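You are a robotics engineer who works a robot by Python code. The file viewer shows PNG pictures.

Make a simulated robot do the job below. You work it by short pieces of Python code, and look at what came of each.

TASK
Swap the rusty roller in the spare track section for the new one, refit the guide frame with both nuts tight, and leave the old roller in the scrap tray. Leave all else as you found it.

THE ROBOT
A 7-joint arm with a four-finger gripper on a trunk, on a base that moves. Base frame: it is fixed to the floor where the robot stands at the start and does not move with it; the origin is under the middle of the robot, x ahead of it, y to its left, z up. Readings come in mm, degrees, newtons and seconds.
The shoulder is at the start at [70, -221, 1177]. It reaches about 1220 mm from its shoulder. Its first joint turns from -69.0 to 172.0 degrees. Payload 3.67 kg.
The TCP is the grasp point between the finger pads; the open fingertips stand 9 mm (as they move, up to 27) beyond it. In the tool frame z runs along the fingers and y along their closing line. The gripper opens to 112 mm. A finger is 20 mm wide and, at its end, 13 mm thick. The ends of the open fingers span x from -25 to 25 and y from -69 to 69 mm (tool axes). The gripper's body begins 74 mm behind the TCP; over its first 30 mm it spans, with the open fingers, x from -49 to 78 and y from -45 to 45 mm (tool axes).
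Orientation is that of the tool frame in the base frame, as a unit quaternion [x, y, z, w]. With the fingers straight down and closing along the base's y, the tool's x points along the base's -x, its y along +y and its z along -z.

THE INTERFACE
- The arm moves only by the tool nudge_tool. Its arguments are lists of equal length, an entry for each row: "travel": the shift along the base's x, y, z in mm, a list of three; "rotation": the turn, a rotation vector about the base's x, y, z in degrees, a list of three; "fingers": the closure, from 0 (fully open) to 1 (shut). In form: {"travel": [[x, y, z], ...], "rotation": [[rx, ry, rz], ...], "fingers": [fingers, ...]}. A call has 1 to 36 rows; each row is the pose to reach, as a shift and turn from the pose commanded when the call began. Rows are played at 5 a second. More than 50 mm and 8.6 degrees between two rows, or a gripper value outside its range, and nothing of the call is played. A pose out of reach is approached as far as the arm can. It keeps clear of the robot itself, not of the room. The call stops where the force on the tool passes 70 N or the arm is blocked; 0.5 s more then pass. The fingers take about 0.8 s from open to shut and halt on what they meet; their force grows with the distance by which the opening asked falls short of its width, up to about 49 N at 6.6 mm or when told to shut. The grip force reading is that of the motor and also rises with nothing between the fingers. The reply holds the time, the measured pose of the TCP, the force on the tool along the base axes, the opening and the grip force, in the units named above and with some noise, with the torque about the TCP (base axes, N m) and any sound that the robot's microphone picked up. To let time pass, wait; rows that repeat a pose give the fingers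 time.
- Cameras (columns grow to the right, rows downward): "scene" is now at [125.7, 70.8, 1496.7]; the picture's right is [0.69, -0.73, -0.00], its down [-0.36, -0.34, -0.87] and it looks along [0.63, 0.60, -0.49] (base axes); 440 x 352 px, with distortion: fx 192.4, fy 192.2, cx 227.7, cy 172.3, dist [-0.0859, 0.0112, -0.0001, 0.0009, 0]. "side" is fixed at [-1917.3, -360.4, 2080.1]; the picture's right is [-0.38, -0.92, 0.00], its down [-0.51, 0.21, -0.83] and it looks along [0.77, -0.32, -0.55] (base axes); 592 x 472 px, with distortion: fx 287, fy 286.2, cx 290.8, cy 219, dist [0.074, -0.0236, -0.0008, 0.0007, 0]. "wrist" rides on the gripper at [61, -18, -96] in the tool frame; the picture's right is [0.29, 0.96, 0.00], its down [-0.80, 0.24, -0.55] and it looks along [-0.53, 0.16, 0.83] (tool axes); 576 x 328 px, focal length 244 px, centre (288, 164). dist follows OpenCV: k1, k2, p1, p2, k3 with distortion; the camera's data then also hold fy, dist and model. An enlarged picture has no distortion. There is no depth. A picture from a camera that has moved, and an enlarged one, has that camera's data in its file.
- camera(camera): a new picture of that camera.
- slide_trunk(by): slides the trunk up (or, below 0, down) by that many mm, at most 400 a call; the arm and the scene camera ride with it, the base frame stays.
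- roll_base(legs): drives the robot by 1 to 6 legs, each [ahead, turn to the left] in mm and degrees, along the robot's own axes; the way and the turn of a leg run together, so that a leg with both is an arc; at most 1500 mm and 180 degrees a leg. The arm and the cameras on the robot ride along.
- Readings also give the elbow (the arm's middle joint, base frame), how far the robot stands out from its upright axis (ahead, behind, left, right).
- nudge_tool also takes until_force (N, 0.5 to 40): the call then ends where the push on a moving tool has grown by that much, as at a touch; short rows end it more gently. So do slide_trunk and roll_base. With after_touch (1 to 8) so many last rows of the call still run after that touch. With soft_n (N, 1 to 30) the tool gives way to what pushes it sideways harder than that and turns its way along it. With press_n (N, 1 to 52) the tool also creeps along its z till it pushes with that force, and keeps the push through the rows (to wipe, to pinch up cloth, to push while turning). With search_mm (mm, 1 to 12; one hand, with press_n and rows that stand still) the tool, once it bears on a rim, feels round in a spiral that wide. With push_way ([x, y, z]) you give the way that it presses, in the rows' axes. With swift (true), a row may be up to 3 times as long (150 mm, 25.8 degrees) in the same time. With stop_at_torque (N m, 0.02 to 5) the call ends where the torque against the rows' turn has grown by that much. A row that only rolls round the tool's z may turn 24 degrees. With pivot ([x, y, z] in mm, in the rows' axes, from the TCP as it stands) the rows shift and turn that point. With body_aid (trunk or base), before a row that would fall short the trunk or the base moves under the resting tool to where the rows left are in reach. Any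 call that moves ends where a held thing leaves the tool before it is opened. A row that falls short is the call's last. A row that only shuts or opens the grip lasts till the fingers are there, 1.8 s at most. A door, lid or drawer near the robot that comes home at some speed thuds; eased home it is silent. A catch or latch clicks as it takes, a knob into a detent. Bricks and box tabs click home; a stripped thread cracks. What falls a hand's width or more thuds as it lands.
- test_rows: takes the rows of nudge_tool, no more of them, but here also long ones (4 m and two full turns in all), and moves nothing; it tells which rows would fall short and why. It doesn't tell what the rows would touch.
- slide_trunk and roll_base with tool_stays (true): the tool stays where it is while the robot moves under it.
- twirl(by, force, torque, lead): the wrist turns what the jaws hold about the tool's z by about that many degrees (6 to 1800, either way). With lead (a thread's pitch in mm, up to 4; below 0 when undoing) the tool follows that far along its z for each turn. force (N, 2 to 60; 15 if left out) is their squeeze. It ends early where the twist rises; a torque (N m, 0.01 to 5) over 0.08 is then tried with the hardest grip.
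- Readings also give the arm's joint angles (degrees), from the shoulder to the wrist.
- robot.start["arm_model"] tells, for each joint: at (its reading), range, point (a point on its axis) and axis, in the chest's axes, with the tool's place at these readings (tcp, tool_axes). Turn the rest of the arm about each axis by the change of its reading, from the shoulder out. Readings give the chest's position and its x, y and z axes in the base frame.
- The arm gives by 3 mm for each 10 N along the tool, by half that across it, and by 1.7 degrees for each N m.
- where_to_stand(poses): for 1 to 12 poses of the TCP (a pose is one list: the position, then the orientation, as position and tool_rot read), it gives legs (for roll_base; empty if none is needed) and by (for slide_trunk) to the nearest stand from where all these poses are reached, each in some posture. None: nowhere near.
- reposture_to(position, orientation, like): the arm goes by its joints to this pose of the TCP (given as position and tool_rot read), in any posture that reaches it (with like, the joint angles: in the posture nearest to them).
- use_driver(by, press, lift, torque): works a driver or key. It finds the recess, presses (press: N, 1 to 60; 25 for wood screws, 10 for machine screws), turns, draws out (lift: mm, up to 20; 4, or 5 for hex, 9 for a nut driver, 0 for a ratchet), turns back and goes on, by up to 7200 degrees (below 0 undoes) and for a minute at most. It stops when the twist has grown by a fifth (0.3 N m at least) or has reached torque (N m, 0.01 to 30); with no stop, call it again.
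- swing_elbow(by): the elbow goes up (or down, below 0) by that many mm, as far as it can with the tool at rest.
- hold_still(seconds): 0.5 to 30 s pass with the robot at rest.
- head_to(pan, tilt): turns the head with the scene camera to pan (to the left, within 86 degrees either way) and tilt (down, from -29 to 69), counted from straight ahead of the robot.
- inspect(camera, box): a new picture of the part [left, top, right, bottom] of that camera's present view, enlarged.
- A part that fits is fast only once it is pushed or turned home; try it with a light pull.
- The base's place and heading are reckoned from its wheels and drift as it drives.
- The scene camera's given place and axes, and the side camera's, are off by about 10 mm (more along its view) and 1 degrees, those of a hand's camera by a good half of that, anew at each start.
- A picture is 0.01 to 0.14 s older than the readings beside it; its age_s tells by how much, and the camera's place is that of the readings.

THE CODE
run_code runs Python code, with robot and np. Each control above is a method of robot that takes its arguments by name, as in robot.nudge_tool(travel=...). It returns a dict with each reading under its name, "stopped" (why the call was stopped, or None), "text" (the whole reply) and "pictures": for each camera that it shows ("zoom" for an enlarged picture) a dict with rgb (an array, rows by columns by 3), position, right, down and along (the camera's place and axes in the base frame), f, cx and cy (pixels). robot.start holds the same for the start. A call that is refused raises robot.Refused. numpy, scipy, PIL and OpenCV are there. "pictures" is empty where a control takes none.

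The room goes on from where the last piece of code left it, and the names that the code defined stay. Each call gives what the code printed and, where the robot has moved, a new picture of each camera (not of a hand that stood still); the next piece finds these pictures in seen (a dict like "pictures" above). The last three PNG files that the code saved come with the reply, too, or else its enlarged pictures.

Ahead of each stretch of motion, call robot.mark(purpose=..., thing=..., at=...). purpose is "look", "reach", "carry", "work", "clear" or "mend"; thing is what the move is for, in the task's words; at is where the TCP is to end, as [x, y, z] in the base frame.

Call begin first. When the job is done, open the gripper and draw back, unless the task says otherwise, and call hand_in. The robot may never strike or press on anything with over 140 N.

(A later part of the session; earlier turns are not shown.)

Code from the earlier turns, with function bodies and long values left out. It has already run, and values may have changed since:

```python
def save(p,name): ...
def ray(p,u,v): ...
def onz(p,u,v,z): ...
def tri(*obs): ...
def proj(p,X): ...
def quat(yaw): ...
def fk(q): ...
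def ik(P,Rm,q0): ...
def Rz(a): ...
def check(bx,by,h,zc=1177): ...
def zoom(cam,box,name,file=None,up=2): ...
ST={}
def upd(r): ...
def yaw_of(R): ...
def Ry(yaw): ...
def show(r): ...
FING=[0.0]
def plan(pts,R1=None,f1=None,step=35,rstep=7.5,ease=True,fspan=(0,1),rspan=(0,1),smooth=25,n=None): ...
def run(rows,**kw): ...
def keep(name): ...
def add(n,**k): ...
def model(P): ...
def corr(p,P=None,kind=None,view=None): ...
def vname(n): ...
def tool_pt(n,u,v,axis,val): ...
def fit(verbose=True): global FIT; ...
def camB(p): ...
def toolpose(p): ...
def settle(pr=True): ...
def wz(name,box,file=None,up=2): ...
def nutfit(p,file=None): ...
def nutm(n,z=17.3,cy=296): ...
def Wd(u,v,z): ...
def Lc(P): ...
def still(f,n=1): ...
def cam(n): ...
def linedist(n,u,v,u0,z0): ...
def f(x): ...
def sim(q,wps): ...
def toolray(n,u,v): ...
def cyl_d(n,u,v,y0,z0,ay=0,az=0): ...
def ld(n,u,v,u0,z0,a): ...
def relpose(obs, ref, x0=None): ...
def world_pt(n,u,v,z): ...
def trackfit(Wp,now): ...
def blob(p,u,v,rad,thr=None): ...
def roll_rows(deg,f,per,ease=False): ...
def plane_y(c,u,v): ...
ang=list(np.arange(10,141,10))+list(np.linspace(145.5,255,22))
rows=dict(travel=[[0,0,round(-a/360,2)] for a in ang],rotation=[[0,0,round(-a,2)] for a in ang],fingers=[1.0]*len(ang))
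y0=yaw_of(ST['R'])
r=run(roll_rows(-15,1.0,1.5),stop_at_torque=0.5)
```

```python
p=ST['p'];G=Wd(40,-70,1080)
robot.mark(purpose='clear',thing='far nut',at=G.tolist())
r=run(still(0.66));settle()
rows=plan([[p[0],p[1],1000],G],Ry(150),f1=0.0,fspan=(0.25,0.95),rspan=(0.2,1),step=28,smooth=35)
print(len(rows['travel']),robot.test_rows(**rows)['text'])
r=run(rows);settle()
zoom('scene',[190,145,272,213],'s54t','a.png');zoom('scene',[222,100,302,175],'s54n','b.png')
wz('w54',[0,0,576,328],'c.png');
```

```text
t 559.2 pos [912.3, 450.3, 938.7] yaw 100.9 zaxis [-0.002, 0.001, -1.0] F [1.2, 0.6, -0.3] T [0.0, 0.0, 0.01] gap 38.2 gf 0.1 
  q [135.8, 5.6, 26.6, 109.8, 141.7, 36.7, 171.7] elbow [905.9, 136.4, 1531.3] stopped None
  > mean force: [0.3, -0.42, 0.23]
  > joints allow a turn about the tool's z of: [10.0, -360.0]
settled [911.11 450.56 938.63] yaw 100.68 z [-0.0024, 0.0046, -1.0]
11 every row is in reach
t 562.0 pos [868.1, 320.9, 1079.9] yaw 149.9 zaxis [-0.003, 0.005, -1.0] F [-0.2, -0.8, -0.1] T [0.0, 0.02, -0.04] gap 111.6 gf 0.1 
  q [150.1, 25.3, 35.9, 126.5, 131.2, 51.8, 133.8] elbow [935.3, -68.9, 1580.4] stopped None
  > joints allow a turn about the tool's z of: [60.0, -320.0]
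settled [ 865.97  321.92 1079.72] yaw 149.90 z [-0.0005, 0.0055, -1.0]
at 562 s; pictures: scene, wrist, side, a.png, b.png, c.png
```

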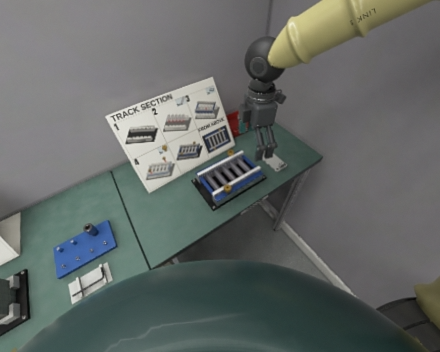

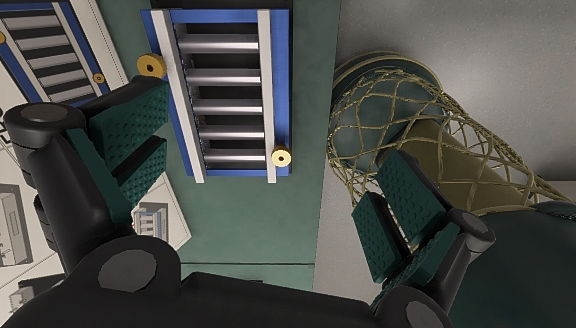

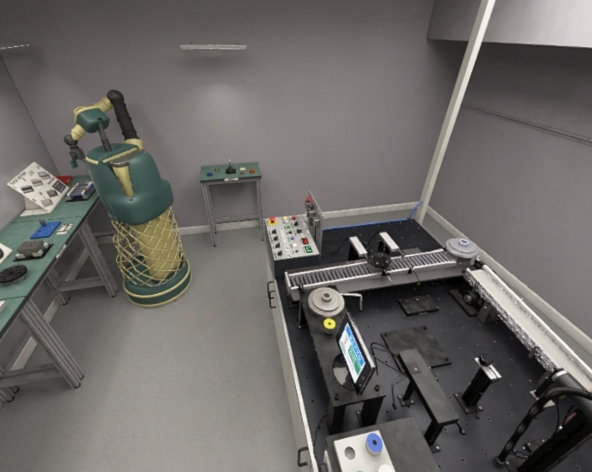

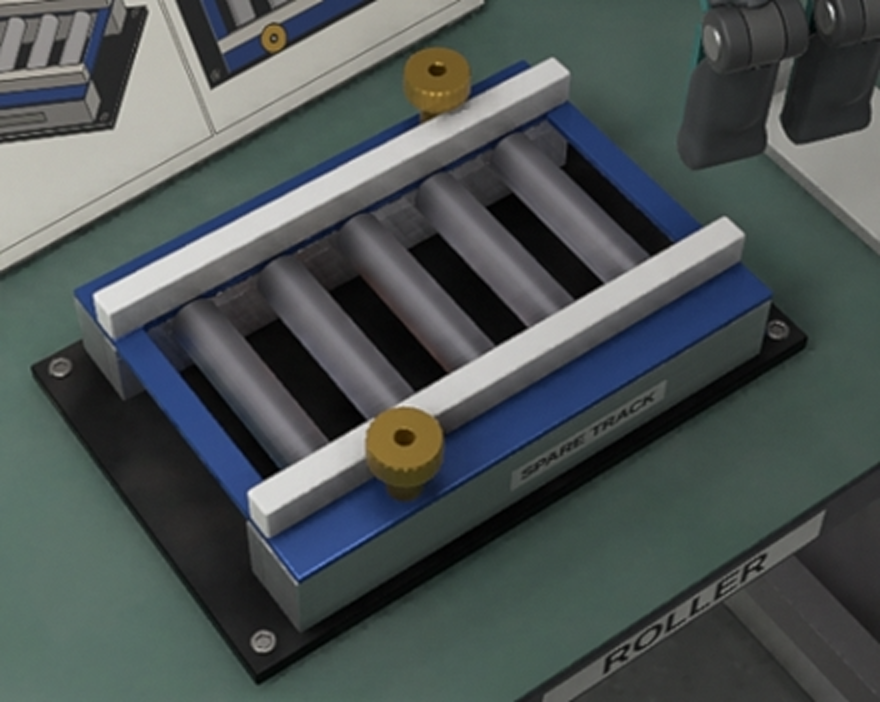

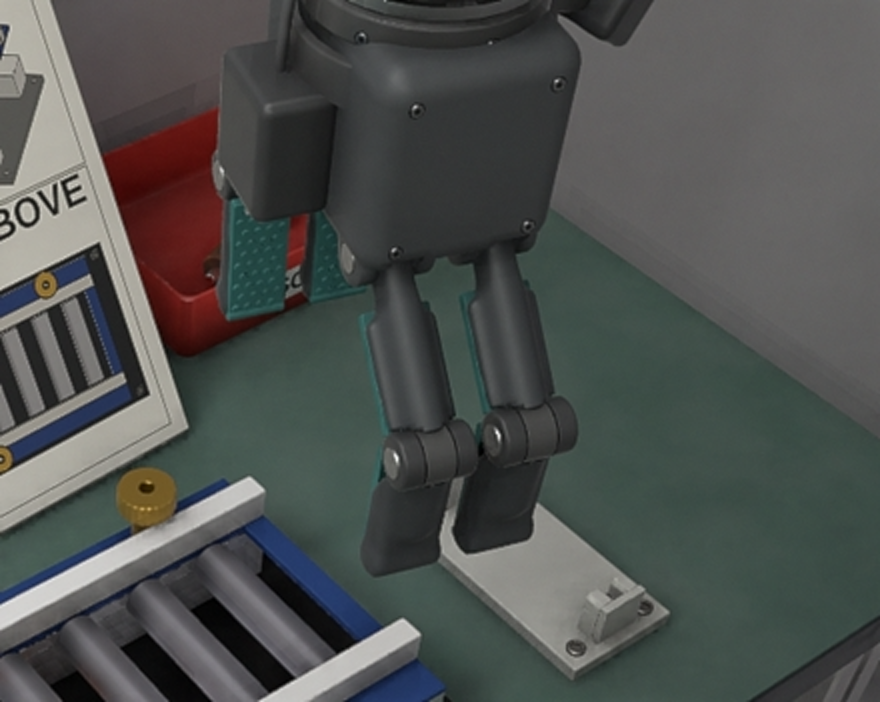

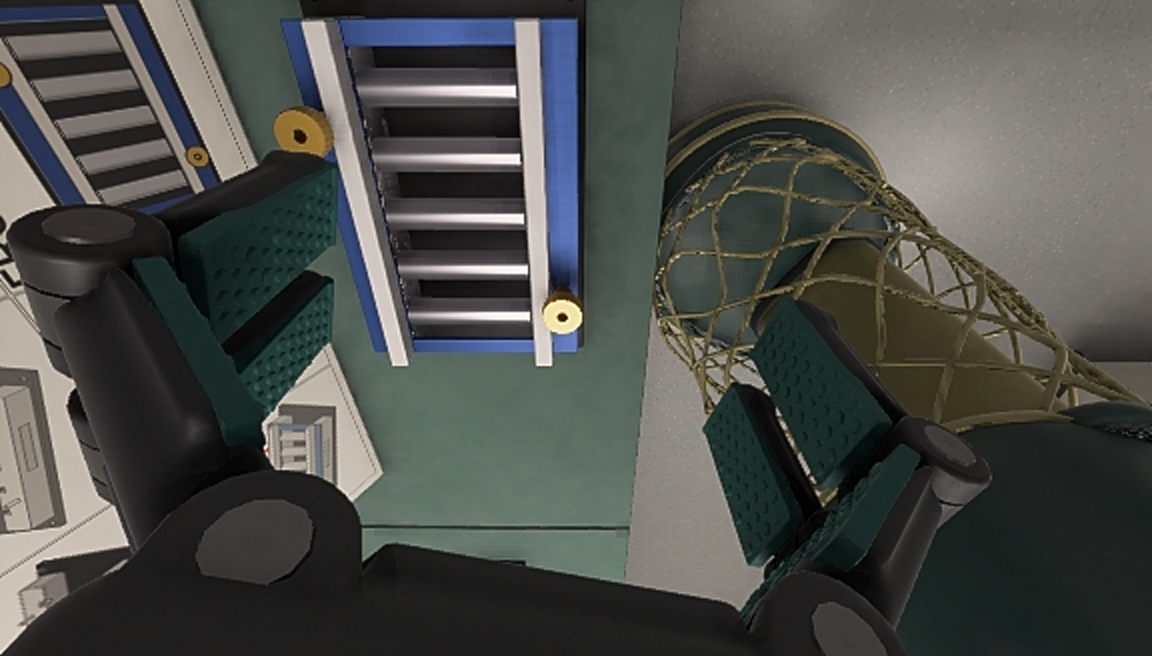

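Request:
hand_in()

```text
Handed in.
```

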